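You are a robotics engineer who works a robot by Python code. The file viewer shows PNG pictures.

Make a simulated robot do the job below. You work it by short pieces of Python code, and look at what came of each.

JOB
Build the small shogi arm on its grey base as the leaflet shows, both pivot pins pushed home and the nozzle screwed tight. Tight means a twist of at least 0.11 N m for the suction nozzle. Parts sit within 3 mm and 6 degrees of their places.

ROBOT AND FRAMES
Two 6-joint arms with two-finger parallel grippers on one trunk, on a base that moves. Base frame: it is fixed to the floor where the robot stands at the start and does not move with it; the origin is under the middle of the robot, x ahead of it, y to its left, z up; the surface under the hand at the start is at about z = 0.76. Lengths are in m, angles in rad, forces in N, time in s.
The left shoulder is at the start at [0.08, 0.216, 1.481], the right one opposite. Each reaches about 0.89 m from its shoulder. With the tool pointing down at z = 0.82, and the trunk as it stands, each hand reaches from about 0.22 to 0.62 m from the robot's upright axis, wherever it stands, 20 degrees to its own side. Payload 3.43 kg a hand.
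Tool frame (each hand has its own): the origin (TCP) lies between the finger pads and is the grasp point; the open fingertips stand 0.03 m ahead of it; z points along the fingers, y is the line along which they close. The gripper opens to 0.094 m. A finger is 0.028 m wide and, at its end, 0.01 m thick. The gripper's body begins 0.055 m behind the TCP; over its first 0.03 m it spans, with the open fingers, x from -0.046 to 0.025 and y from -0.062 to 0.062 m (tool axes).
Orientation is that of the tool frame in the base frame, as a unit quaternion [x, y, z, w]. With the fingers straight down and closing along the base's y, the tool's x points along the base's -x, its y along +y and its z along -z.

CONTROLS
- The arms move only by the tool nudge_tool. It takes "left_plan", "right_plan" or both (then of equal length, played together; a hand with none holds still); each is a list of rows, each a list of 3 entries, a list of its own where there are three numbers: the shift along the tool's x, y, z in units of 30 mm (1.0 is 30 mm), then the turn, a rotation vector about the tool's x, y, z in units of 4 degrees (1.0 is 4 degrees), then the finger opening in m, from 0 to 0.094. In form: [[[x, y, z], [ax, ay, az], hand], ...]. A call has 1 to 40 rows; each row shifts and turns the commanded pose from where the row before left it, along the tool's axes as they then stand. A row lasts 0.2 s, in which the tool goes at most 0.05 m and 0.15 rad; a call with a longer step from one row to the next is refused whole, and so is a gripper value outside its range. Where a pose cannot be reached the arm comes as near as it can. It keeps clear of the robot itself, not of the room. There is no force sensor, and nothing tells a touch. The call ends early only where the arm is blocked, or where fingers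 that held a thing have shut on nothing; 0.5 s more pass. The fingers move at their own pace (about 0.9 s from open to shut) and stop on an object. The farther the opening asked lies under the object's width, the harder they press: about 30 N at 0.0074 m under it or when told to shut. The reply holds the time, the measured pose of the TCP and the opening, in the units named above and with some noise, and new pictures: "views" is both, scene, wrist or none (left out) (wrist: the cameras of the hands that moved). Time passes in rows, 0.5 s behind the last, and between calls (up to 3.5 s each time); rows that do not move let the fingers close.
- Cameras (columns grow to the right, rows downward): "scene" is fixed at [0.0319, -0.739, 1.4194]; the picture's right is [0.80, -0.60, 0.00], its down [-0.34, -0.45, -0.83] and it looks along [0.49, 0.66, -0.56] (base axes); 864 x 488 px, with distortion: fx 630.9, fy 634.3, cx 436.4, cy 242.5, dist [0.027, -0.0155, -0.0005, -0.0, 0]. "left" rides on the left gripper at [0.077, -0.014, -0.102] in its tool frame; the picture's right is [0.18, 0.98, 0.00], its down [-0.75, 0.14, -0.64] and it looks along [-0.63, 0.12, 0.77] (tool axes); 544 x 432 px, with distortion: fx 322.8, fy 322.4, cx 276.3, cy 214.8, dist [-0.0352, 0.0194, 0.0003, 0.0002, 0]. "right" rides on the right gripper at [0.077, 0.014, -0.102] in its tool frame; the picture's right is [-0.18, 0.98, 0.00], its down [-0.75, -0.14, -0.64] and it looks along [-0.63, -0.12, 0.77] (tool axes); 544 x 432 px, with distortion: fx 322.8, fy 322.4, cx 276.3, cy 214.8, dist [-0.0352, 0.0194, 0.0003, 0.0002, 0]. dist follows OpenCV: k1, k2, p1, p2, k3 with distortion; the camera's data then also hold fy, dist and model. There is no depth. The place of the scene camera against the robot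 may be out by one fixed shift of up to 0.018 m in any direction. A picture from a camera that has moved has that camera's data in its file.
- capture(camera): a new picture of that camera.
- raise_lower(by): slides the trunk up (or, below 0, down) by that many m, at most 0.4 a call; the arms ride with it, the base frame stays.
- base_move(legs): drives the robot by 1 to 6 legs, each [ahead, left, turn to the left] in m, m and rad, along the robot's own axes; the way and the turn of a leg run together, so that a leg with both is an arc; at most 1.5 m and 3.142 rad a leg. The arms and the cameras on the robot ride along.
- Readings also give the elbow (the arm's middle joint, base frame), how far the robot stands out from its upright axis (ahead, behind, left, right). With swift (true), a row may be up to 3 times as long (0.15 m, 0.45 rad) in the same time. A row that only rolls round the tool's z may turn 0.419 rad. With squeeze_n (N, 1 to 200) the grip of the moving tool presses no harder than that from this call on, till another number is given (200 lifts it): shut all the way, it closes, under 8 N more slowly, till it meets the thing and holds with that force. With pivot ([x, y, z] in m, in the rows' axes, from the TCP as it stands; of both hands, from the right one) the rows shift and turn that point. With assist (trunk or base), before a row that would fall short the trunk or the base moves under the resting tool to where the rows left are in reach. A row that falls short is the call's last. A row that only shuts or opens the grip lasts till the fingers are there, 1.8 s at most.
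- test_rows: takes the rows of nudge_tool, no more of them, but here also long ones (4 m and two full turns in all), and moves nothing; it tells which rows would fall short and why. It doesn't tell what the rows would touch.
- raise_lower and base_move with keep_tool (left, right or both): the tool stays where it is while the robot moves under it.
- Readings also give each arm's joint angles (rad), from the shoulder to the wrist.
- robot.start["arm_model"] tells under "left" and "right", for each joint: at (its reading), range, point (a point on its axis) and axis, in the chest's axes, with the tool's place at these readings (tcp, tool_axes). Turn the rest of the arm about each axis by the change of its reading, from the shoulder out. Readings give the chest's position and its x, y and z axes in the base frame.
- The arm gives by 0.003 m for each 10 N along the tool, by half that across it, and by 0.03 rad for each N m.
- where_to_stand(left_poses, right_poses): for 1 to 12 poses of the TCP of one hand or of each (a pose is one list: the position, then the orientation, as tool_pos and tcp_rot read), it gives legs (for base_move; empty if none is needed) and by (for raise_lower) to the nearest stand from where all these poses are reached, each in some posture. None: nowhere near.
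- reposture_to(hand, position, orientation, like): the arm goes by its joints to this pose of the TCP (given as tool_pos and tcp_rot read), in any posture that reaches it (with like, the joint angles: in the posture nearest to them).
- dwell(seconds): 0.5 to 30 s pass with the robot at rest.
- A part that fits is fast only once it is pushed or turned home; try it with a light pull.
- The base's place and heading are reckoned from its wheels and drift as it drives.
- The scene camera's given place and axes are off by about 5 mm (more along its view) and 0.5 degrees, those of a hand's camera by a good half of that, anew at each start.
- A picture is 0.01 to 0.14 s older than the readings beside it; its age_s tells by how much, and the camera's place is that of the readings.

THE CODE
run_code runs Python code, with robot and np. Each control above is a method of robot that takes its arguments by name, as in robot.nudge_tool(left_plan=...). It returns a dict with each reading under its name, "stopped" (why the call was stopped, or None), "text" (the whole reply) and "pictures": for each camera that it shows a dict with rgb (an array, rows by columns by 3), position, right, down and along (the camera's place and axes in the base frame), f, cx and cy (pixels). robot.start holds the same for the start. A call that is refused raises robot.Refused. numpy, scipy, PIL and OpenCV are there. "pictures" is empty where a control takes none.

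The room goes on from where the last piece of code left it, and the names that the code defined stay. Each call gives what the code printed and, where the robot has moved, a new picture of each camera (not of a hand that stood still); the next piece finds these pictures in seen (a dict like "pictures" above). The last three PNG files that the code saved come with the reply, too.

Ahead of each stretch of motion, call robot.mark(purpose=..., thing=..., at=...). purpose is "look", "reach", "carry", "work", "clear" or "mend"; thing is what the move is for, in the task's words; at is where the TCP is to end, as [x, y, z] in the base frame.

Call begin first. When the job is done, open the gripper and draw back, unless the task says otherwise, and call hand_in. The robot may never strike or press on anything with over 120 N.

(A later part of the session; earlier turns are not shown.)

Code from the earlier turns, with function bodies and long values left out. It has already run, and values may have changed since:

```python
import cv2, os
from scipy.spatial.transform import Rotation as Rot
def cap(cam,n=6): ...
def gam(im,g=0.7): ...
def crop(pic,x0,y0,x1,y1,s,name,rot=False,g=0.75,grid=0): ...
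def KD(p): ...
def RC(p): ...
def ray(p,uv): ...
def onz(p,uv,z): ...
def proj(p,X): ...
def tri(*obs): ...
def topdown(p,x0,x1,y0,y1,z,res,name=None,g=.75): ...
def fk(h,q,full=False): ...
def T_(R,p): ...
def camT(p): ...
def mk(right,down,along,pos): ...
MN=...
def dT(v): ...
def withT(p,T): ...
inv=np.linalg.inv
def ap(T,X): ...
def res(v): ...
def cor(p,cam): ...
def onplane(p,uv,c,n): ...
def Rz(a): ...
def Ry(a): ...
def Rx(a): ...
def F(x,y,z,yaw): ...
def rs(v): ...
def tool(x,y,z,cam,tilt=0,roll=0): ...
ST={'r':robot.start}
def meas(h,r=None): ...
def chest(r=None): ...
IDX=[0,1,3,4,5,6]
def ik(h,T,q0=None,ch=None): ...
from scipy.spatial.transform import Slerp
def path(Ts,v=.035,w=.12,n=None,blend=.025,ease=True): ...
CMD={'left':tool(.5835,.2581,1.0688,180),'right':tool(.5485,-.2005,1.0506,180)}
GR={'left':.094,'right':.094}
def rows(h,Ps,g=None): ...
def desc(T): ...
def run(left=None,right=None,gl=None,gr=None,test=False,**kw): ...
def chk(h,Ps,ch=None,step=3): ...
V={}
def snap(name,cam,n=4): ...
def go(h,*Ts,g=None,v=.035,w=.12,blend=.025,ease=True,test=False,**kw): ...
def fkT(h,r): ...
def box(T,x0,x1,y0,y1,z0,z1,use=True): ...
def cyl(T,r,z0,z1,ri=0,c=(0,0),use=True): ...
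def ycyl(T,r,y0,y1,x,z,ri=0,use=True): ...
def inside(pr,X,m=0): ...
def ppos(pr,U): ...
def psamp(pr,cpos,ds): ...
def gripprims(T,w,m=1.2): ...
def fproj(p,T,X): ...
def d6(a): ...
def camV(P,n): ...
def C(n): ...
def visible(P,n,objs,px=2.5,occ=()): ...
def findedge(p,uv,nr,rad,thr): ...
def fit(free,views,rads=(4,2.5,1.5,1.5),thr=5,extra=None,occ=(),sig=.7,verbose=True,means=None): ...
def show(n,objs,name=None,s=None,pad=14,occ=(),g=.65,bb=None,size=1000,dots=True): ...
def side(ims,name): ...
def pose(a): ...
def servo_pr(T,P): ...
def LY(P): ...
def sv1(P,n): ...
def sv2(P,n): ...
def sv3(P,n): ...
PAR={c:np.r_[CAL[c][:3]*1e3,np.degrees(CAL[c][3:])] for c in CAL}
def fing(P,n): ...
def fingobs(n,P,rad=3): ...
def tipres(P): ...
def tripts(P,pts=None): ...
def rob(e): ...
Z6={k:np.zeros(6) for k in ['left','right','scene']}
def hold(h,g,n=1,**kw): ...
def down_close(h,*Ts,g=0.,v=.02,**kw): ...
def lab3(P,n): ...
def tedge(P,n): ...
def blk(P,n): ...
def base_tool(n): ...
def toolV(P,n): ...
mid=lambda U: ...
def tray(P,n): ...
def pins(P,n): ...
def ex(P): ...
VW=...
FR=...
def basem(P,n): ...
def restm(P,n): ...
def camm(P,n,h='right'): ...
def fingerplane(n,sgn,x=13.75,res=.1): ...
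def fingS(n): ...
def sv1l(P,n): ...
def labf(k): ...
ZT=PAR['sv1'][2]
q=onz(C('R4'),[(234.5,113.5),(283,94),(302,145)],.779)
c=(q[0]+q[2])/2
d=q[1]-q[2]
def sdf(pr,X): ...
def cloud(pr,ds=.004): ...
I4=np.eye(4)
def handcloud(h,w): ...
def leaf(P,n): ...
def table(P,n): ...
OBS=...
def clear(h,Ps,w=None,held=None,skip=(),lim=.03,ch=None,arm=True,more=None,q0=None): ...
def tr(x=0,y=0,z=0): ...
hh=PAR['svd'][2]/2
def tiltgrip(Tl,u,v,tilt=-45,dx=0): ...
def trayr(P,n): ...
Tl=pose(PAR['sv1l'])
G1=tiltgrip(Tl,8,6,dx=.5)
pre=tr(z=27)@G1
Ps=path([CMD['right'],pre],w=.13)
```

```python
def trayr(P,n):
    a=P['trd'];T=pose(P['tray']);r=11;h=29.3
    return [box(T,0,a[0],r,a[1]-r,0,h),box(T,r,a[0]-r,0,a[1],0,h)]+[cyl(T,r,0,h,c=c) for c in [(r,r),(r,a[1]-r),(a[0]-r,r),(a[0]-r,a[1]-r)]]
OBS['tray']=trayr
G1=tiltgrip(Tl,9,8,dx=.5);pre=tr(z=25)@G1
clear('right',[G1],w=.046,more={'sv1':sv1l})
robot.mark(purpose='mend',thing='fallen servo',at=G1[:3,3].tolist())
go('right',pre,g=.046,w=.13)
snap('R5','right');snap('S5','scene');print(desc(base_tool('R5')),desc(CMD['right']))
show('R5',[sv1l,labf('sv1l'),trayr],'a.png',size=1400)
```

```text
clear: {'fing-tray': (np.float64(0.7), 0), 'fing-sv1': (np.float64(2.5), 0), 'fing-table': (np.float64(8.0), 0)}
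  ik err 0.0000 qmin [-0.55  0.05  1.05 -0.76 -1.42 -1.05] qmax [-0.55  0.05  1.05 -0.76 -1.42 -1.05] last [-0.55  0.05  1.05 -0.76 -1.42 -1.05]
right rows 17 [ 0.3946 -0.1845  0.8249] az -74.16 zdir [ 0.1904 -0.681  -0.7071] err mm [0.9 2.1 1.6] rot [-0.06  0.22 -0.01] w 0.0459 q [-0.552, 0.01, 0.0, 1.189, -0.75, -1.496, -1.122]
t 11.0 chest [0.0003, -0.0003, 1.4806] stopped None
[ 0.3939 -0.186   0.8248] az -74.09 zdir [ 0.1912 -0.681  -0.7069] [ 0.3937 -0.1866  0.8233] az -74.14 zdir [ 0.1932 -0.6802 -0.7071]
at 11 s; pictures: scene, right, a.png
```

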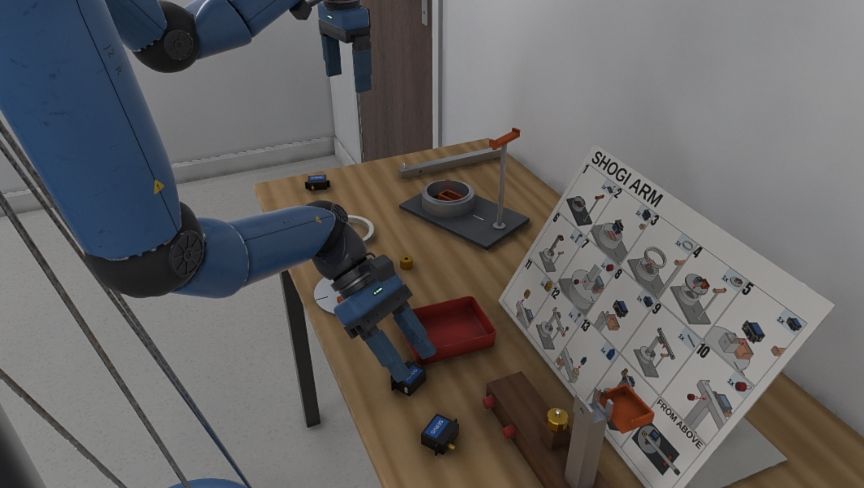

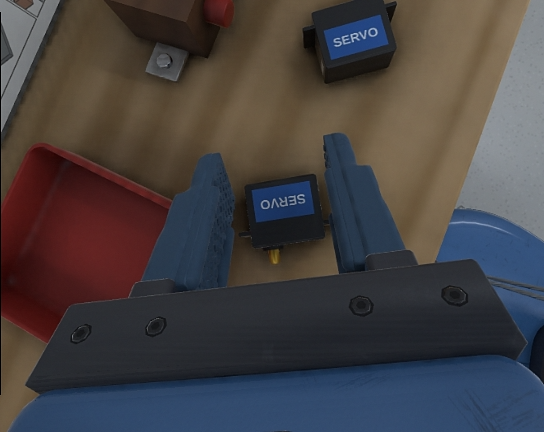

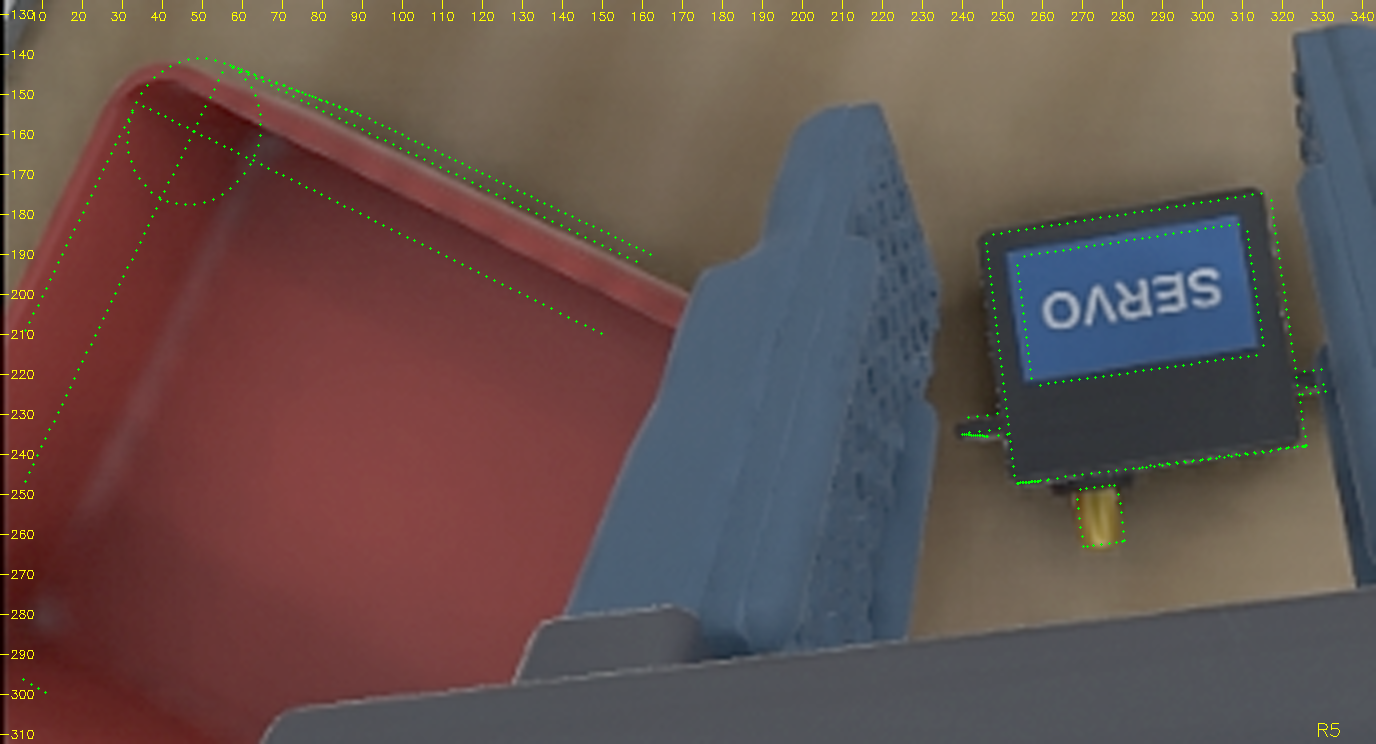

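```python
for n in ['R4','R5']: PAR['v'+n]=np.zeros(6)
l1=labf('sv1l')
def tray(P,n):
    a=P['trd'];return [box(pose(P['tray']),0,a[0],0,a[1],0,a[2],use=lambda U:mid(U)&(((U[:,0]==0)&(U[:,2]==0))|((U[:,2]==1)&((U[:,1]==1)|(U[:,0]==1)))))]
VW.update(R4=[sv1l,l1,sv3,lab3,tray,blk,pins],R5=[sv1l,l1,sv3,lab3,tray,blk,pins],S4=[sv1l,l1])
def ex(P): return np.r_[tipres(P),rob(tripts(P)[1]/.4),[(P[k][2]-P['sv1'][2])/.05 for k in ['sv3','blk','sv1l']]]
VS=[.4,.4,.4,.07,.07,.07]
FR['sv1l']=[5,5,3,5]
fit(dict(FR,**{'vR%d'%i:VS for i in range(6)}),VW,extra=ex,means=Z6,rads=(3.5,2,1.5))
ZT=PAR['sv1'][2]
for i in range(6): print(desc(toolV(PAR,'R%d'%i)),'|',V['R%d'%i]['cmd']['right'][:3,3])
show('R5',VW['R5'],'a.png',size=1600)
```

```text
{'R0': (91, 0.12), 'R1': (545, 0.14), 'R2': (589, 0.23), 'R3': (435, 0.15), 'S0': (430, 0.16), 'R4': (703, 0.18), 'R5': (571, 0.18), 'S4': (86, 0.23)}
  sv1 [ 355.32 -207.84  760.32   -7.52] +- [0.28 0.22 0.51 0.14]
  sv3 [ 371.78 -294.49  760.3    21.25] +- [0.3  0.27 0.51 0.11]
  svd [39.78 19.   34.99 53.41 18.97 25.09 27.33  9.98  9.99] +- [0.08 0.07 0.08 0.12 0.16 0.05 0.09 0.1  0.13]
  right [-0.16 -3.43 -1.87 -0.09  0.21 -0.15] +- [0.18 0.22 0.47 0.06 0.07 0.05]
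  left [ 0.57 -0.81  0.61  0.3  -0.25 -0.19] +- [0.52 0.43 0.44 0.15 0.18 0.08]
  scene [  0.87 -17.54   0.79   0.54   0.31   0.44] +- [1.72 1.52 1.39 0.09 0.1  0.09]
  fd [13.72 29.95  0.81] +- [0.08 0.19 0.11]
  tray [ 425.66 -178.05  758.27  -16.94] +- [1.11 3.39 0.63 0.18]
  trd [124.98 103.68  28.72] +- [0.47 3.54 0.66]
  te [297.79 -12.69] +- [0.31 0.07]
  pind [20.   74.71 20.94  7.52 12.76  0.96] +- [0.17 0.23 0.27 0.08 0.21 0.28]
  blk [ 461.33 -282.08  760.31  -12.87] +- [0.35 0.28 0.51 0.08]
  blkd [ 54.86 209.03  35.48] +- [0.17 0.47 0.14]
  lab [-15.95  16.03  -4.04  13.99] +- [0.07 0.07 0.06 0.06]
  sv1l [ 395.5  -188.87  760.33 -163.58] +- [0.29 0.22 0.51 0.13]
  vR0 [ 0.39 -0.09 -0.24  0.02  0.04  0.05] +- [0.33 0.33 0.32 0.05 0.06 0.05]
  vR1 [-0.06  0.15  0.13 -0.04  0.05  0.03] +- [0.26 0.26 0.24 0.05 0.05 0.04]
  vR2 [-0.27 -0.03 -0.06  0.06  0.03 -0.03] +- [0.24 0.22 0.22 0.05 0.05 0.04]
  vR3 [-0.39 -0.5   0.13  0.02 -0.06 -0.03] +- [0.24 0.23 0.24 0.05 0.06 0.05]
  vR4 [-0.02  0.43 -0.46 -0.04 -0.06 -0.04] +- [0.25 0.24 0.22 0.05 0.05 0.04]
  vR5 [-0.61  0.08  0.26 -0.03 -0.09 -0.02] +- [0.27 0.27 0.23 0.06 0.06 0.05]
[ 0.5479 -0.2006  1.0506] az 179.97 zdir [-0.0002 -0.0002 -1.    ] | [ 0.5485 -0.2005  1.0506]
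[ 0.3855 -0.2059  0.9555] az 174.37 zdir [-0.0006  0.0048 -1.    ] | [ 0.385 -0.206  0.955]
[ 0.3539 -0.2087  0.8449] az 172.43 zdir [-0.0011 -0.0005 -1.    ] | [ 0.3541 -0.2088  0.845 ]
[ 0.3556 -0.2083  0.8158] az 172.92 zdir [-0.0003 -0.0005 -1.    ] | [ 0.3547 -0.2074  0.816 ]
[ 0.379  -0.1834  0.8886] az -174.44 zdir [-0.0017  0.0038 -1.    ] | [ 0.51  -0.055  0.985]
[ 0.3937 -0.1857  0.8241] az -74.09 zdir [ 0.1905 -0.6801 -0.708 ] | [ 0.3937 -0.1866  0.8233]
at 11 s; pictures: a.png
```

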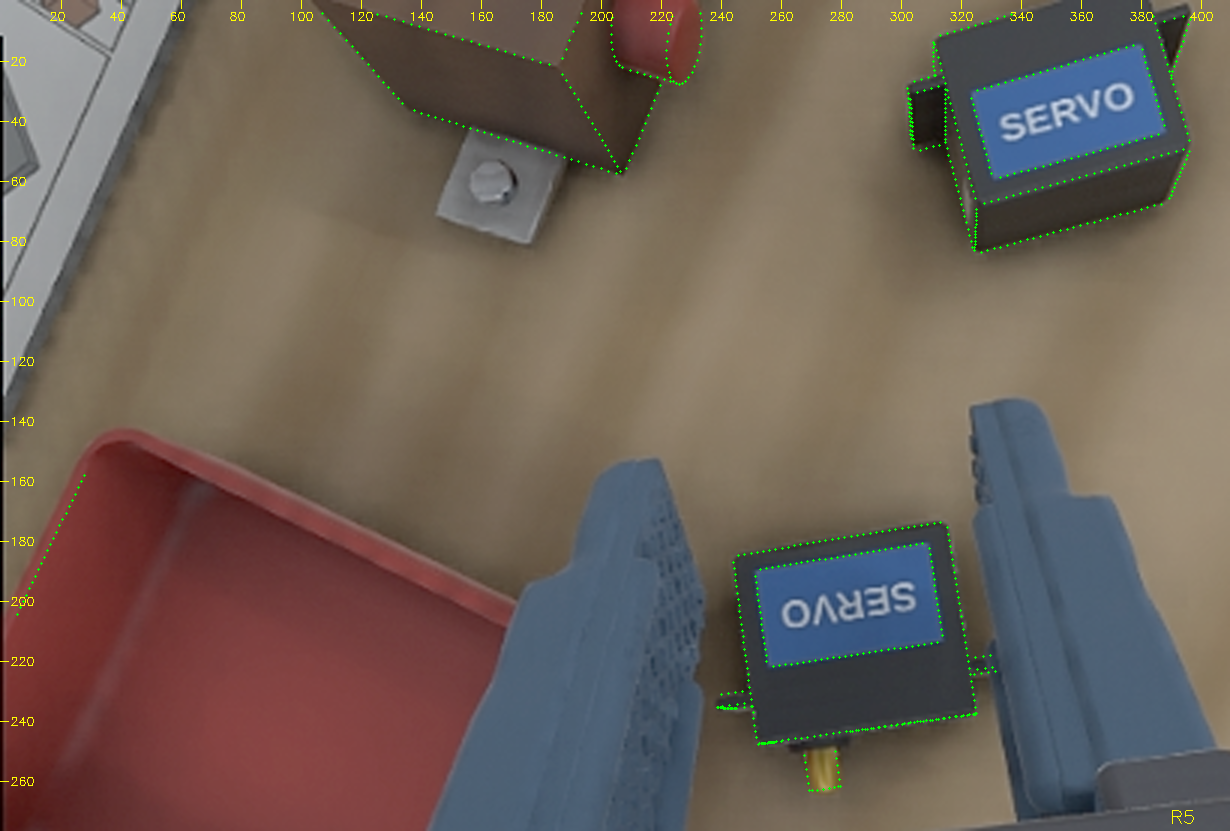

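```python
hh=17.5;Tl=pose(PAR['sv1l']);G1=tiltgrip(Tl,9,8,dx=.7)
down_close('right',G1,v=.012)
snap('R6','right')
show('R6',[sv1l,l1,sv3,lab3],'a.png',size=1200)
```

```text
right rows 6 [ 0.3957 -0.1835  0.804 ] az -73.82 zdir [ 0.2045 -0.6794 -0.7047] err mm [1.7 2.9 4.6] rot [-0.02 -0.61 -0.24] w 0.0388 q [-0.557, 0.047, 0.0, 1.07, -0.764, -1.426, -1.054]
t 13.0 chest [-0.0012, -0.0003, 1.4803] stopped None
at 13 s; pictures: scene, right, a.png
```

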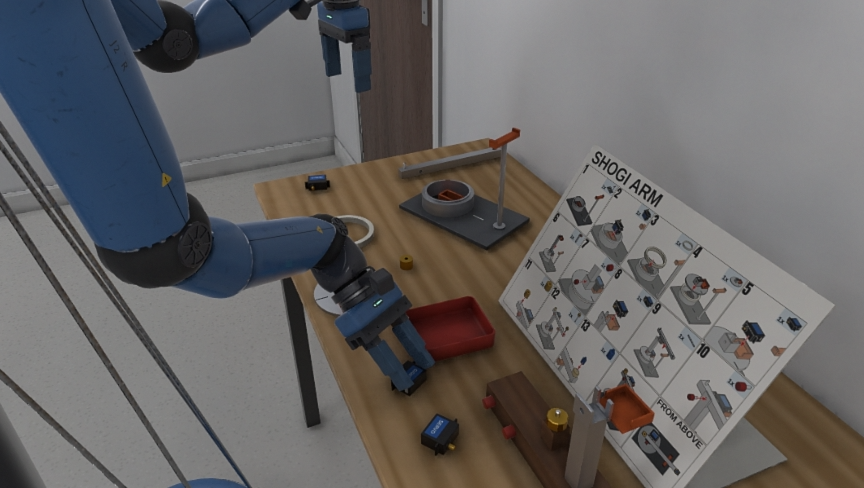

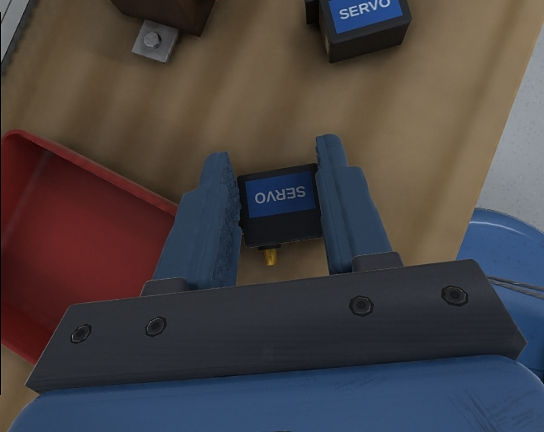

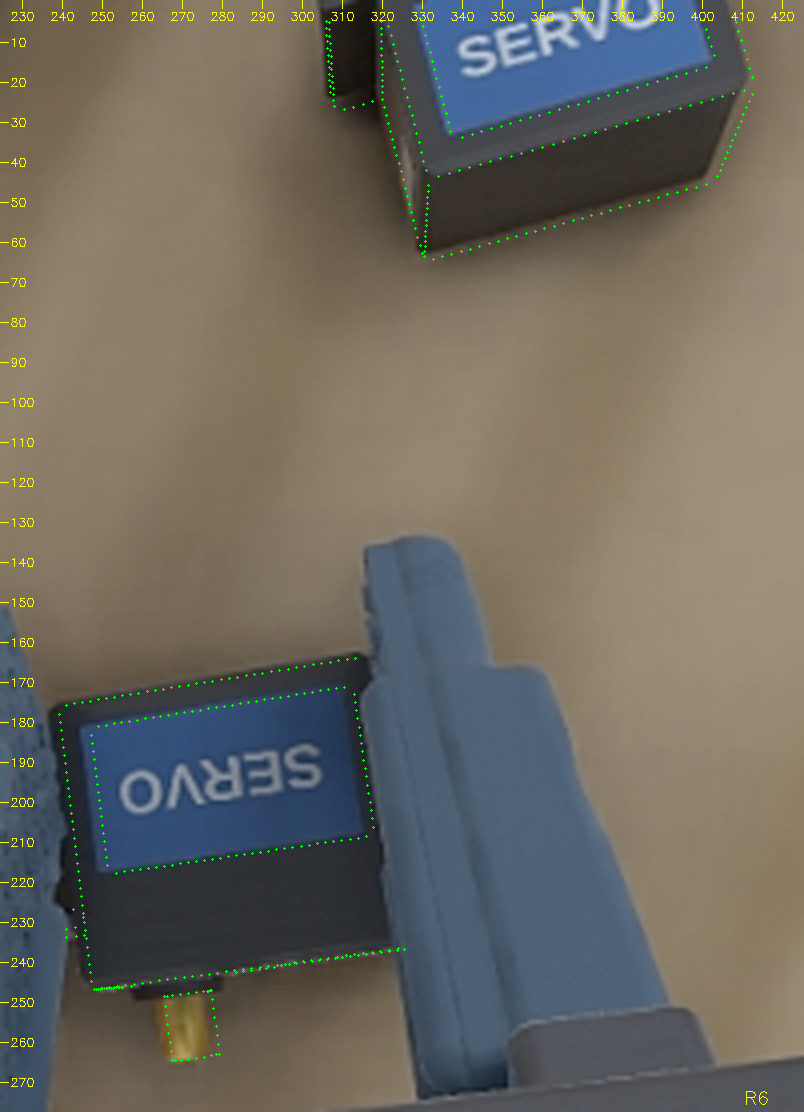

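```python
snap('S6','scene')
M=base_tool('R6');print(desc(M),desc(G1))
u=Tl[:3,0]
off=(M[:3,3]-G1[:3,3])*1e3
sh=u*30
A1=tr(off[0],off[1],off[2]+8)@G1;A2=tr(sh[0]+off[0],sh[1]+off[1],off[2]+8)@G1;A3=tr(sh[0]+off[0],sh[1]+off[1],off[2]+.3)@G1
go('right',A1,A2,A3,v=.012,blend=.006)
snap('R7','right');snap('S7','scene')
PAR['sv1m']=PAR['sv1l']+np.r_[sh,0]
def sv1m(P,n): return servo_pr(pose(P['sv1m'])@LY(P),P)
PAR['vR7']=np.zeros(6)
fit({'sv1m':[3,3,2,3],'vR7':VS},{'R7':[sv1m,labf('sv1m'),sv3,lab3,blk,tedge]})
show('R7',[sv1m,labf('sv1m'),sv3,lab3,trayr],'a.png',size=1400);show('S7',[trayr],'b.png',size=800)
```

```text
[ 0.3953 -0.1847  0.8033] az -73.77 zdir [ 0.2056 -0.6792 -0.7046] [ 0.394  -0.1864  0.7994] az -73.58 zdir [ 0.1999 -0.6783 -0.7071]
right rows 7 [ 0.3676 -0.1912  0.8053] az -73.77 zdir [ 0.1963 -0.6804 -0.706 ] err mm [1.1 2.  1.7] rot [-0.12  0.11 -0.19] w 0.0388 q [-0.583, -0.037, 0.0, 1.169, -0.749, -1.461, -1.058]
t 14.8 chest [0.0007, 0.0012, 1.4805] stopped None
{'R7': (383, 0.2)}
  sv1m [ 365.59 -196.55  762.29 -163.18] +- [0.12 0.13 0.35 0.17]
  vR7 [-0.07  0.7   0.04 -0.07 -0.08 -0.02] +- [0.19 0.19 0.2  0.06 0.06 0.05]
at 15 s; pictures: scene, right, a.png, b.png
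```

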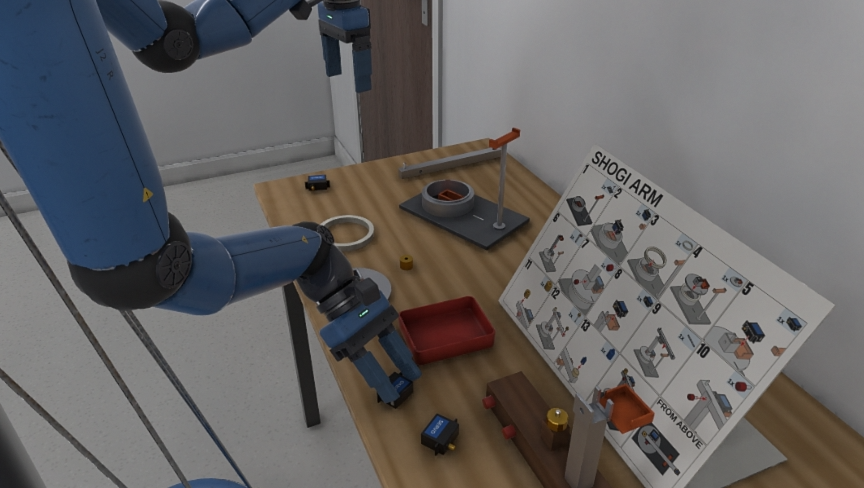

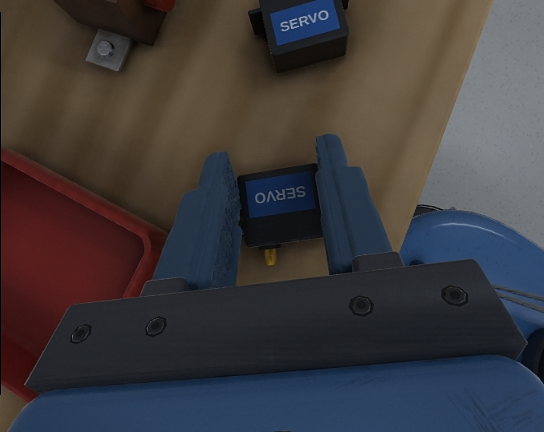

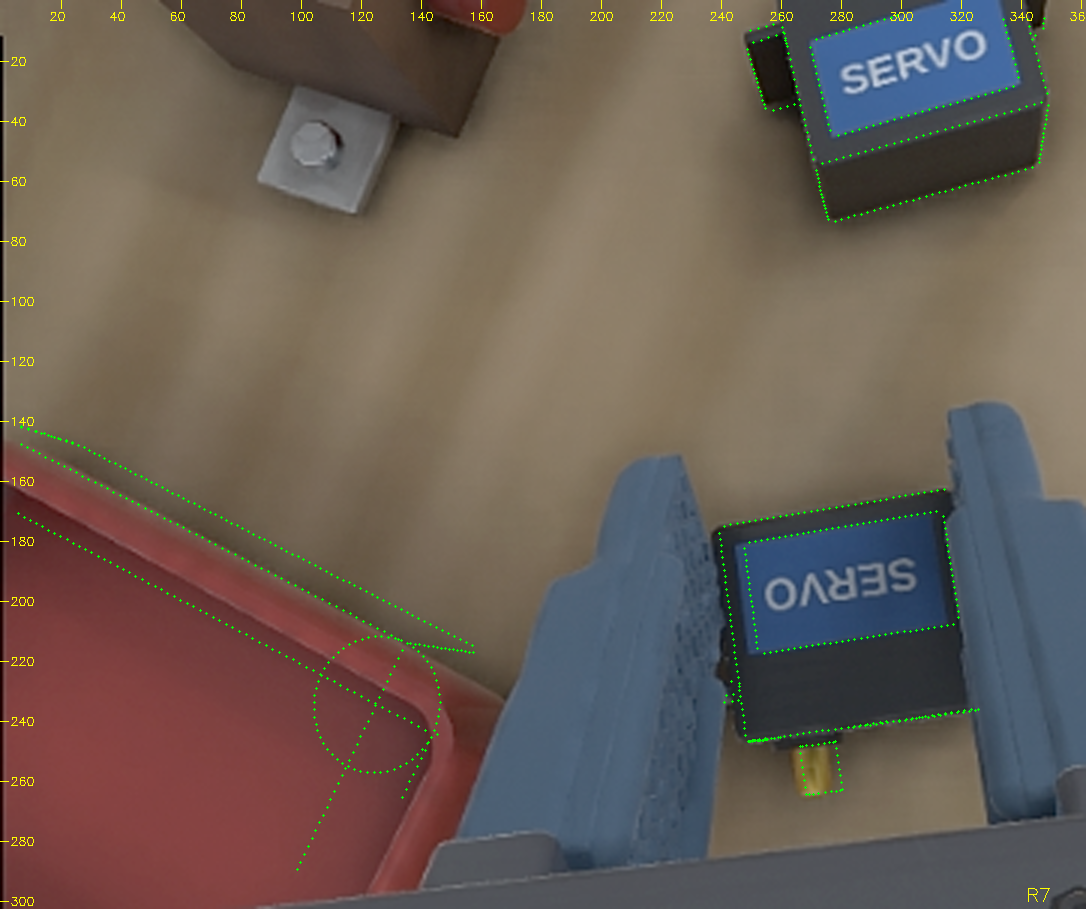

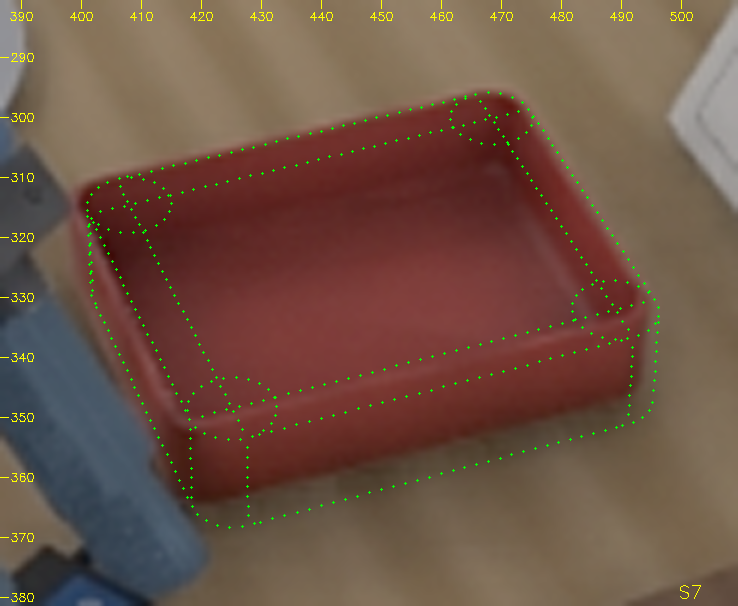

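```python
PAR['tray'][:2]+=[-1.5,2]
Tv=toolV(PAR,'R7');rel=inv(Tv)@pose(PAR['sv1m']);print(rel[:3,3]);rel[1,3]=0
c=(CMD['right']@rel)[:3,3]*1e3;PAR['sv1m']=np.array([c[0],c[1],ZT,-163.6]);print(PAR['sv1m'])
G2=tiltgrip(pose(PAR['sv1m']),27,3)
Ps=[CMD['right']]*2+path([CMD['right'],G2],v=.012);clear('right',Ps,w=.066)
Ps+= [G2]*2
run(right=Ps,gr=[0.,.066]+[.066]*(len(Ps)-3)+[0.])
snap('R8','right');snap('S8','scene');PAR['vR8']=np.zeros(6)
fit({'sv1m':[3,3,.5,3],'vR8':VS},{'R8':[sv1m,labf('sv1m'),sv3,lab3,blk,tedge]})
show('R8',[sv1m,labf('sv1m')],'a.png',size=1000,pad=40)
```

```text
[-0.0265  0.0018  0.0324]
[ 367.722  -197.1617  760.3153 -163.6   ]
clear: {'fing-table': (np.float64(3.0), 5), 'fing-tray': (np.float64(17.4), 0)}
  ik err 0.0000 qmin [-0.63 -0.04  1.1  -0.75 -1.46 -1.06] qmax [-0.58 -0.01  1.18 -0.73 -1.45 -1.  ] last [-0.63 -0.01  1.1  -0.73 -1.46 -1.  ]
right rows 8 [ 0.3638 -0.177   0.7955] az -73.59 zdir [ 0.1985 -0.6789 -0.7069] err mm [2.  0.2 1.1] rot [-0.05  0.1   0.01] w 0.0531 q [-0.634, -0.005, 0.0, 1.1, -0.733, -1.463, -0.998]
t 17.9 chest [0.0004, 0.0011, 1.4805] stopped None
{'R8': (339, 0.25)}
  sv1m [ 367.33 -196.65  760.74 -163.63] +- [0.14 0.19 0.29 0.14]
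  vR8 [-0.71  0.97  0.09 -0.11 -0.07  0.07] +- [0.2  0.21 0.31 0.06 0.06 0.06]
at 18 s; pictures: scene, right, a.png
```

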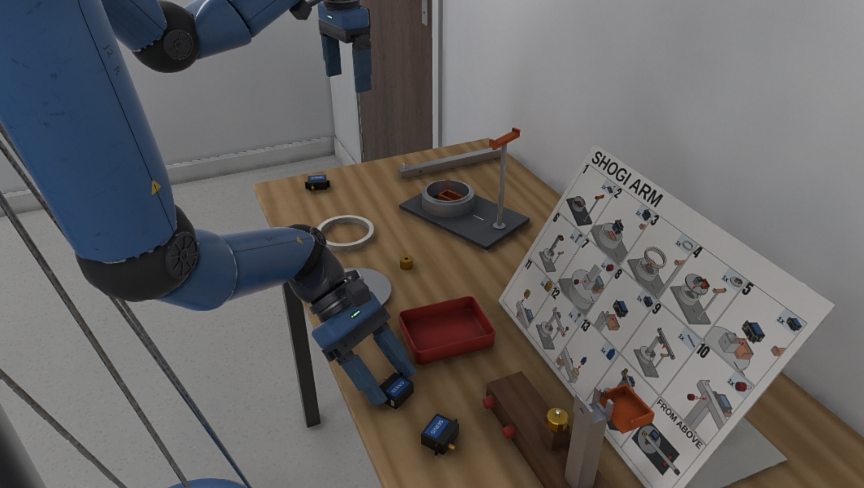

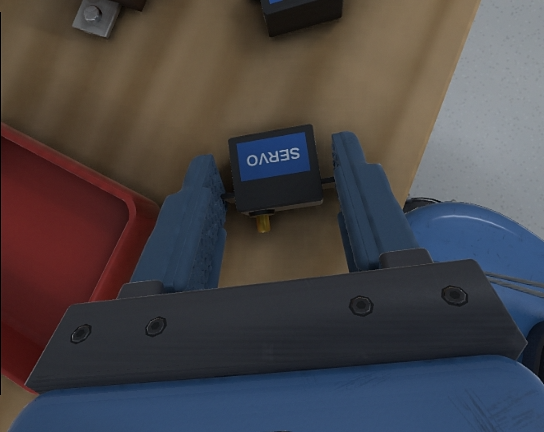

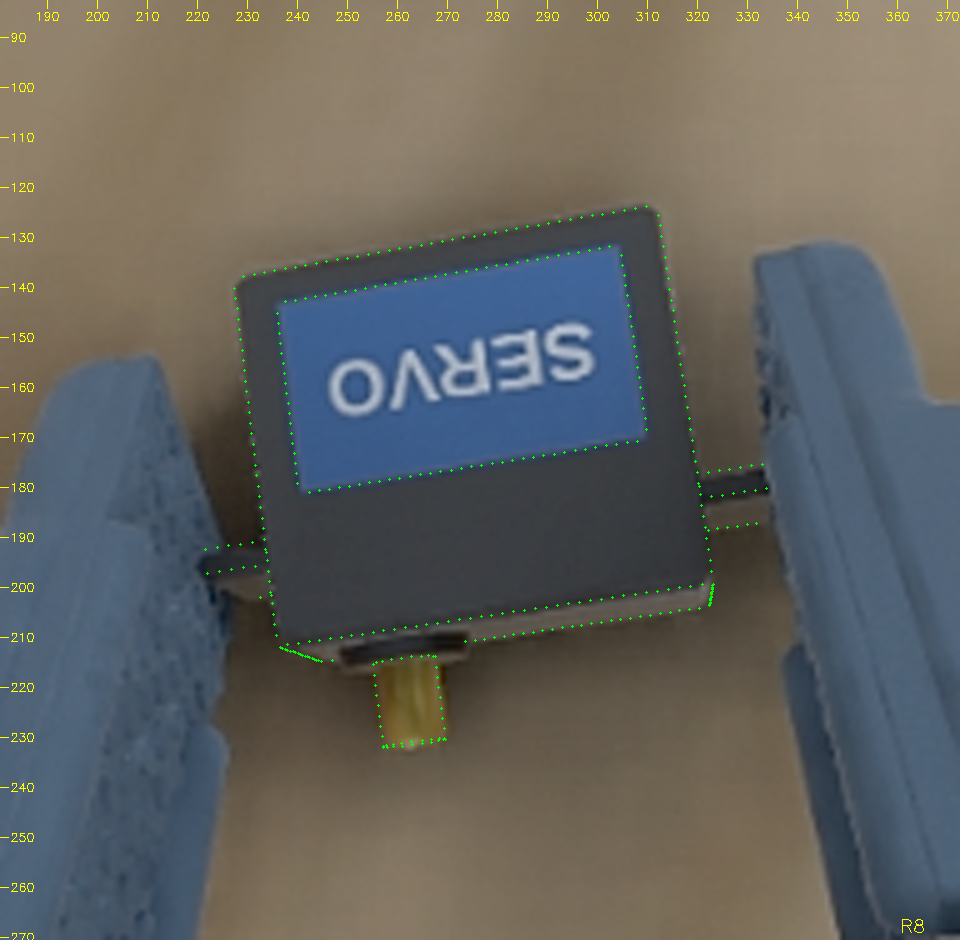

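```python
def svT(n,key): 
    rel=inv(toolV(PAR,n))@pose(PAR[key])@LY(PAR);return rel
rel=svT('R8','sv1m');print(rel)
relc=rel@tr(z=17.5)   # servo centre in the tool
O0=CMD['right']@relc
Oe=F(.365,-.15,ZT*1e-3+.0175+.003,8)
Om=T_(Slerp([0,1],Rot.from_matrix([O0[:3,:3],Oe[:3,:3]]))(.5).as_matrix(),(O0[:3,3]+Oe[:3,3])/2+[0,0,.022])
Os=path([O0,tr(z=18)@O0,Om,tr(z=10)@Oe,Oe],v=.012,w=.12,blend=.012)
Ps=[O@inv(relc) for O in Os];Ps+=[Ps[-1]]
clear('right',Ps,w=.054,held=servo_pr(rel,PAR));run(right=Ps,test=True)
run(right=Ps)
snap('R9','right');snap('S9','scene');PAR['vR9']=np.zeros(6)
def sv1u(P,n): return servo_pr(pose(P['sv1u']),P)
PAR['sv1u']=np.array([365,-150,ZT+3,8,0,0.])
def labu(k):
    def f(P,n):
        a=P['lab'];return [box(pose(P[k])@inv(LY(P)),a[0],a[1],a[2],a[3],20,20.01,use=lambda U:U[:,2]==1)]
    return f
fit({'sv1u':[3,3,3,3,3,3]},{'R9':[sv1u,labu('sv1u')]})
show('R9',[sv1u,labu('sv1u')],'a.png',size=1000,pad=40)
```

```text
[[ 0.     -0.7073 -0.707   0.0099]
 [-1.     -0.0021  0.0021 -0.0001]
 [-0.003   0.707  -0.7073  0.0438]
 [ 0.      0.      0.      1.    ]]
clear: {'held-table': (np.float64(3.0), 17), 'fing-table': (np.float64(6.9), 0), 'fing-tray': (np.float64(17.0), 17), 'cam-sv3': (np.float64(25.9), 17)}
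  ik err 0.0000 qmin [-0.63 -0.17  1.05 -0.73 -1.56 -2.21] qmax [ 0.32  0.06  1.6   0.68 -1.39 -1.01] last [ 0.32  0.06  1.05  0.68 -1.54 -2.21]
every row is in reach
right rows 19 [ 0.3691 -0.1725  0.8014] az -81.73 zdir [-0.1046  0.6953 -0.711 ] err mm [0.7 1.2 0.1] rot [-0.33  0.12  0.15] w 0.0531 q [0.312, 0.056, 0.0, 1.058, 0.682, -1.538, -2.201]
t 21.9 chest [0.0003, 0.0013, 1.4805] stopped None
{'R9': (274, 0.2)}
  sv1u [ 364.93 -149.51  763.45    9.72   -0.92    0.51] +- [0.12 0.28 0.06 0.7  0.27 0.18]
at 22 s; pictures: scene, right, a.png
```

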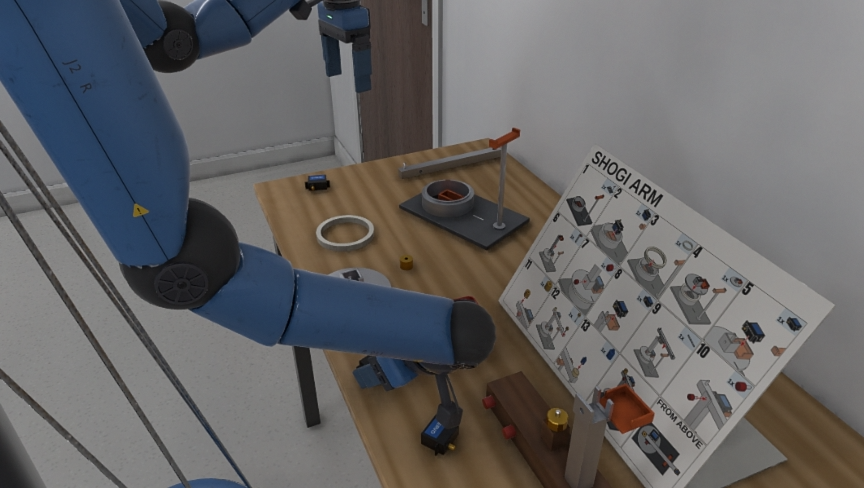

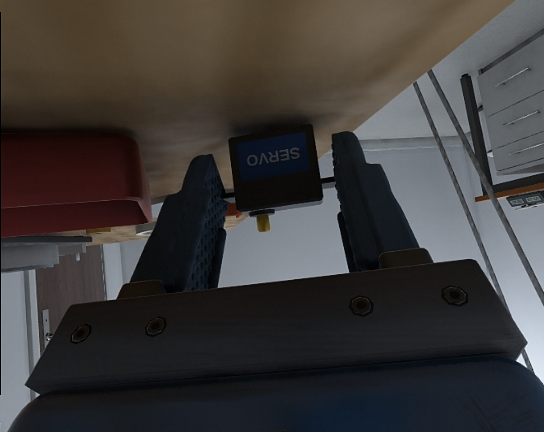

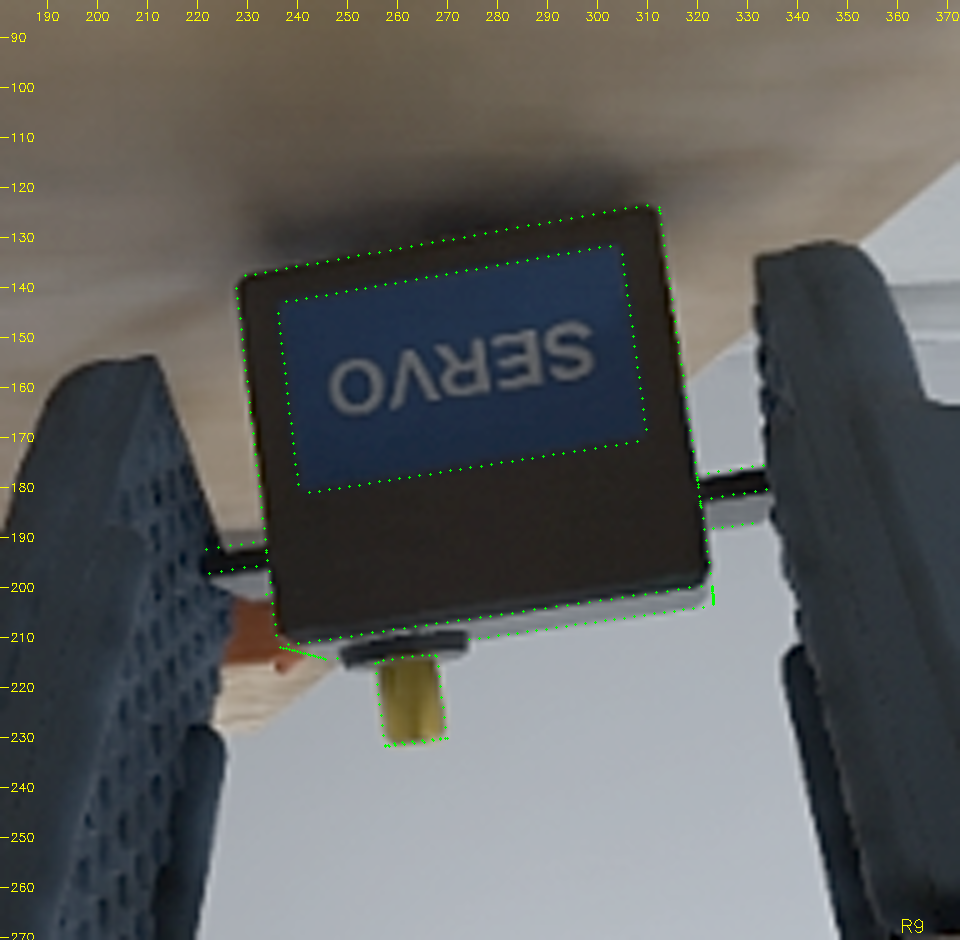

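```python
T0=CMD['right'];T1=tr(z=-3.6)@T0
Ps=path([T0,T1],n=2,ease=False)+[T1,T1];gs=[0,0,0,.068]
top=tool(.365,-.1497,.85,188.3)
P2=path([T1,tr(z=45)@T1,top],w=.14,blend=.02)+[top]
Ps+=P2;gs+=[.068]*4+[.04]*(len(P2)-4)
PAR['sv1u']=np.array([365,-149.6,ZT,8.3])
clear('right',P2[:6],w=.068,more={'sv1':sv1u});clear('right',P2[4:],w=.04,more={'sv1':sv1u})
run(right=Ps,gr=gs)
snap('R10','right');snap('S10','scene');PAR['vR10']=np.zeros(6)
fit({'sv1u':[3,3,0,3]},{'R10':[sv1u]})
show('R10',[sv1u],'a.png',size=900,pad=40);print(desc(base_tool('R10')))
```

```text
clear: {'fing-sv1': (np.float64(7.1), 0), 'fing-tray': (np.float64(13.6), 0), 'fing-table': (np.float64(17.4), 0)}
  ik err 0.0000 qmin [ 0.23 -0.15  1.1   0.58 -1.63 -2.19] qmax [ 0.32  0.04  1.52  0.69 -1.47 -1.55] last [ 0.23 -0.15  1.52  0.58 -1.47 -1.55]
clear: {'fing-sv1': (np.float64(15.9), 0)}
  ik err 0.0000 qmin [-0.22 -0.23  1.46  0.   -1.52 -1.71] qmax [ 0.27 -0.12  1.69  0.63 -1.34  0.08] last [-0.22 -0.16  1.65  0.   -1.49  0.08]
right rows 21 [ 0.368  -0.1486  0.851 ] az -171.74 zdir [ 0.0001 -0.002  -1.    ] err mm [3.  1.1 1. ] rot [-0.11 -0.01 -0.04] w 0.0401 q [-0.232, -0.159, 0.0, 1.653, -0.003, -1.492, 0.089]
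t 26.9 chest [0.0004, 0.0011, 1.4805] stopped None
{'R10': (236, 0.47)}
  sv1u [ 365.38 -147.64  760.32    7.61] +- [0.07 0.04 0.14]
[ 0.3661 -0.1481  0.8508] az -171.77 zdir [ 0.0017 -0.0023 -1.    ]
at 27 s; pictures: scene, right, a.png
```

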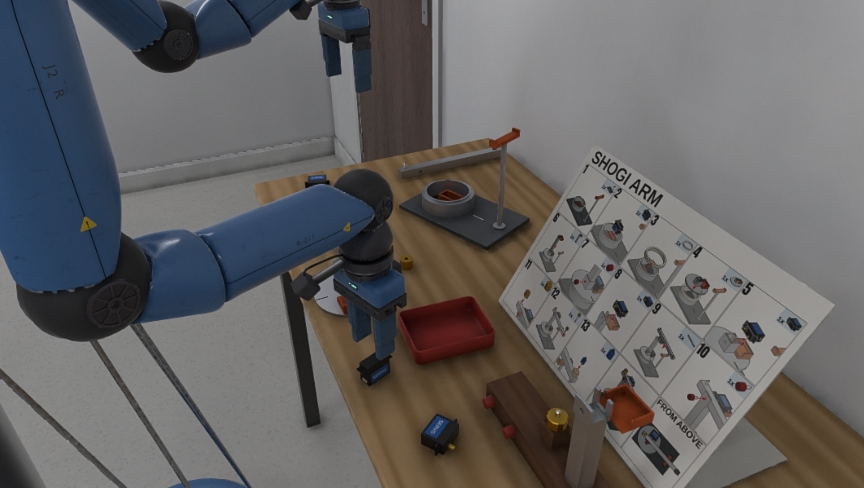

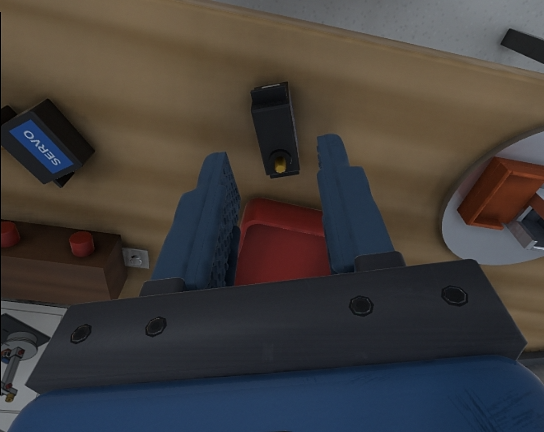

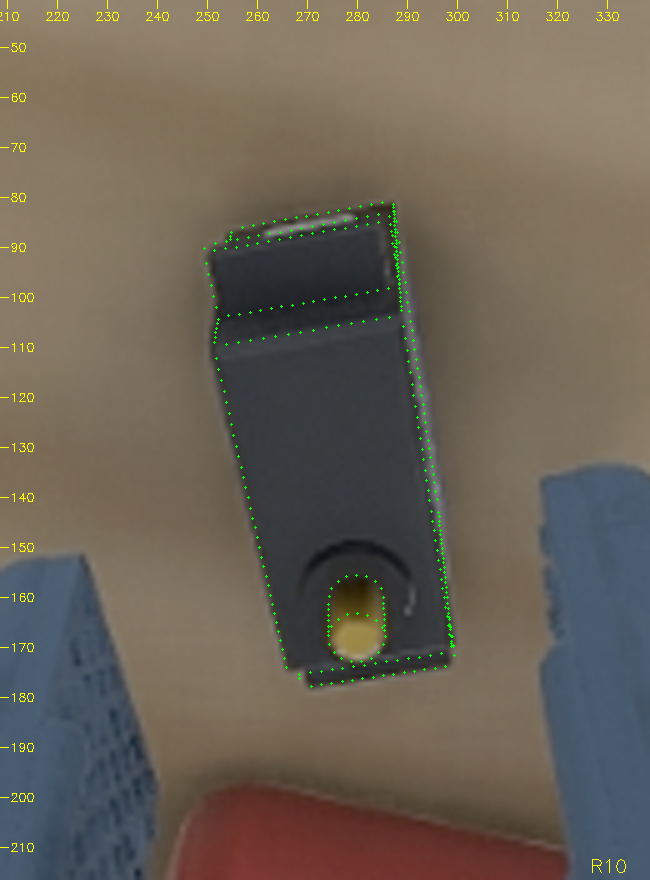

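```python
for n in ['R5','R7','R8','R9','R10']: print(n,((toolV(PAR,n)[:3,3]-V[n]['cmd']['right'][:3,3])*1e3).round(1),Rot.from_matrix(toolV(PAR,n)[:3,:3]@V[n]['cmd']['right'][:3,:3].T).as_rotvec(degrees=True).round(2))
CMD['right']=tr(.7,1.2,.8)@CMD['right']
G=tool(.3653,-.148,.8083,187.8)
down_close('right',G)
snap('R11','right')
robot.mark(purpose='carry',thing='upright servo',at=[.746,.158,.824])
Ps=path([G,tr(z=15)@G],n=3);run(right=Ps+[Ps[-1]])
snap('R12','right');snap('S12','scene')
side([show(n,[sv1u],bb=(215,85,335,245),s=5,dots=(n=='R11')) for n in ['R11','R12']],'a.png')
```

```text
R5 [-0.   0.9  0.8] [-0.    0.27  0.06]
R7 [-0.3  1.2  0.3] [-0.09  0.19 -0.17]
R8 [-0.3  0.2 -0.2] [-0.05  0.11 -0.15]
R9 [0.3 1.1 0.3] [-0.34  0.04  0.13]
R10 [1.1 1.6 0.8] [-0.13 -0.1  -0.07]
right rows 7 [ 0.3658 -0.1479  0.8079] az -172.32 zdir [ 0.0001 -0.002  -1.    ] err mm [ 0.5  0.1 -0.4] rot [-0.11 -0.01 -0.12] w 0.0189 q [-0.236, -0.126, 0.0, 1.484, -0.002, -1.358, 0.101]
t 29.0 chest [0.0004, 0.0011, 1.4805] stopped None
right rows 4 [ 0.3663 -0.1486  0.8222] az -172.32 zdir [ 0.0001 -0.002  -1.    ] err mm [ 1.  -0.6 -1.1] rot [-0.11 -0.01 -0.12] w 0.0189 q [-0.234, -0.14, 0.0, 1.546, -0.002, -1.407, 0.099]
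t 30.0 chest [0.0004, 0.0011, 1.4805] stopped None
at 30 s; pictures: scene, right, a.png
```

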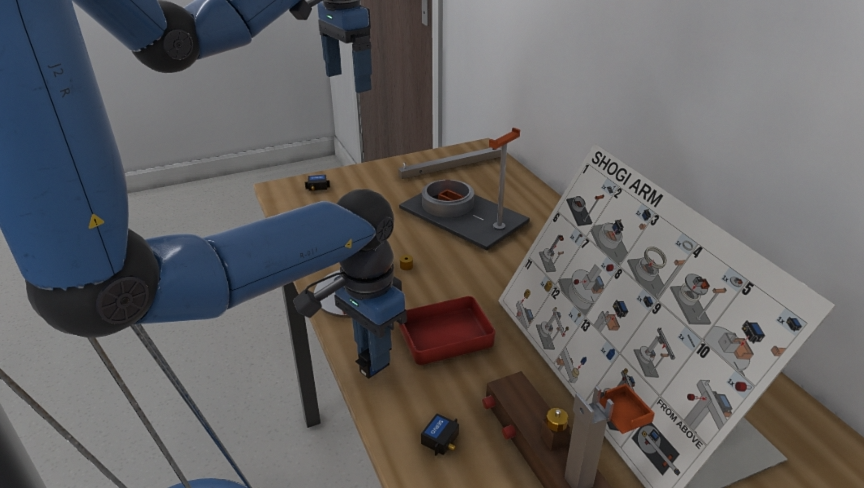

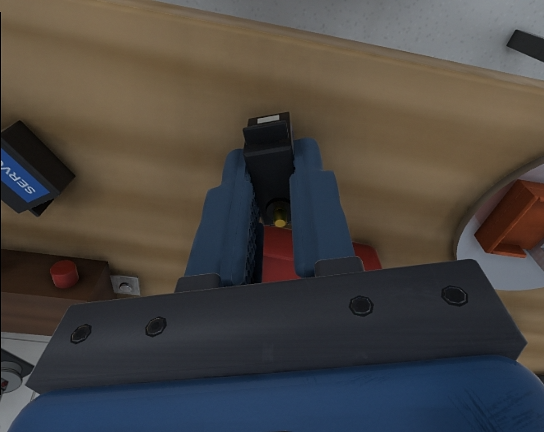

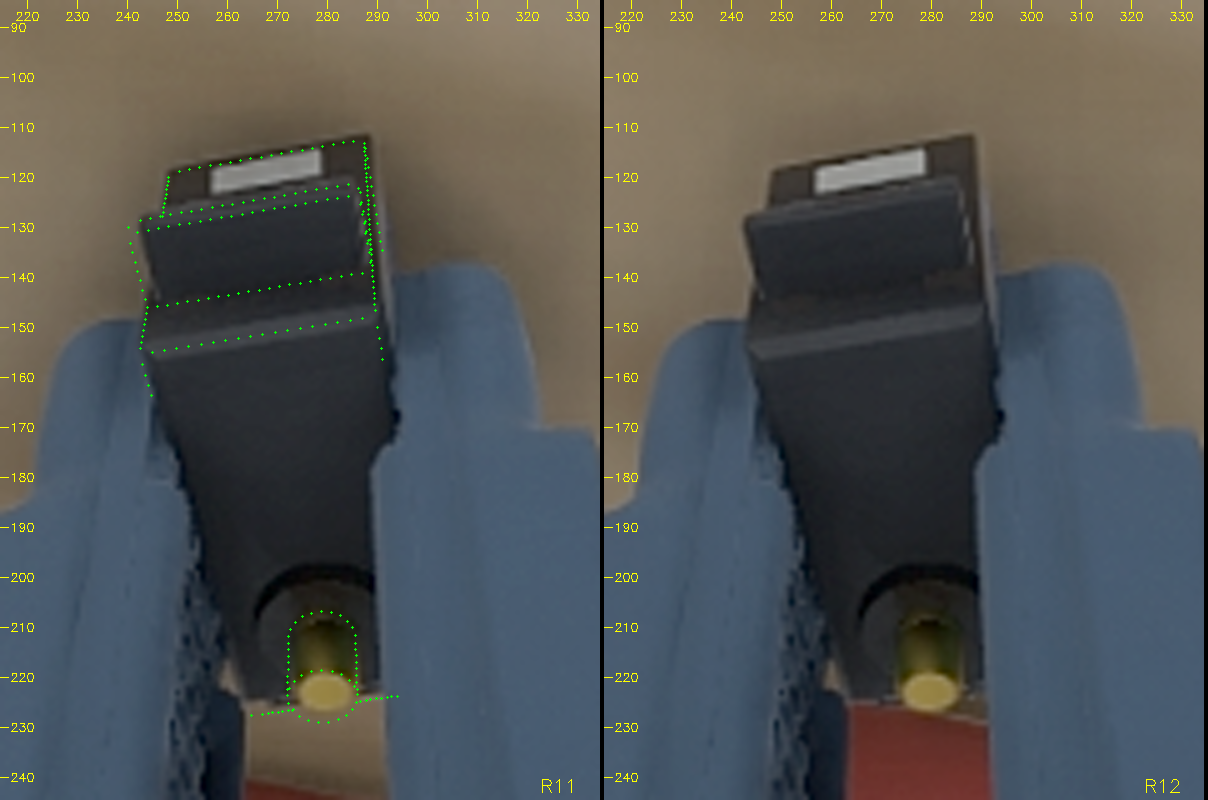

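```python
rel=inv(toolV(PAR,'R11'))@pose(PAR['sv1u']);print(rel)
Ps=path([CMD['right'],tool(.37,-.145,.87,190),tool(.51,-.055,.985,248)],v=.03,blend=.04)
clear('right',Ps,held=servo_pr(rel,PAR))
r=run(right=Ps)
if not r['stopped']:
    snap('R13','right');snap('S13','scene')
    r=robot.base_move(legs=[[.175,.2,0]]);ST['r']=r;print(r['text'])
    snap('R14','right');snap('L14','left');snap('S14','scene');print(V['S14']['position'])
```

```text
[[-1.     -0.0026  0.0008 -0.0003]
 [-0.0026  1.     -0.0019 -0.0003]
 [-0.0008 -0.0019 -1.      0.0473]
 [ 0.      0.      0.      1.    ]]
clear: {'held-table': (np.float64(24.5), 0)}
  ik err 0.0000 qmin [-0.36 -0.15  1.53  0.   -1.83 -0.83] qmax [-0.23  0.3   1.7   0.   -1.44  0.09] last [-0.36  0.3   1.53  0.   -1.83 -0.83]
right rows 13 [ 0.51   -0.0535  0.9863] az -112.18 zdir [-0.0022 -0.0039 -1.    ] err mm [0.  1.5 1.3] rot [-0.22  0.13 -0.17] w 0.0189 q [-0.36, 0.3, 0.0, 1.529, -0.003, -1.831, -0.826]
t 32.8 chest [0.0007, 0.0013, 1.4805] stopped None
t: 35.3
left_tool_pos: [0.7583, 0.4613, 1.0699]
left_tcp_rot: [-0.001, 1.0, 0.001, 0.0]
left_width: 0.0939
left_joint angles: [0.084, 0.482, 0.0, 1.513, 0.0, -1.995, -0.084]
left_elbow: [0.4566, 0.437, 1.1769]
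right_tool_pos: [0.6852, 0.1478, 0.9864]
right_tcp_rot: [-0.558, 0.83, -0.001, 0.0]
right_width: 0.0189
right_joint angles: [-0.36, 0.3, 0.0, 1.531, -0.003, -1.831, -0.824]
right_elbow: [0.3903, 0.0364, 1.1461]
trunk travel left (down, up): [-0.812, 0.028]
robot x, y, heading: [0.1762, 0.2028, 0.004]
stands out: [0.629, 0.394, 0.345, 0.345]
chest position: [0.1749, 0.2013, 1.4801]
chest axes: [[1.0, 0.0026, 0.0008], [-0.0026, 1.0, 0.0014], [-0.0008, -0.0014, 1.0]]
[ 0.0319 -0.739   1.4194]
at 35 s; pictures: scene, right, left
```

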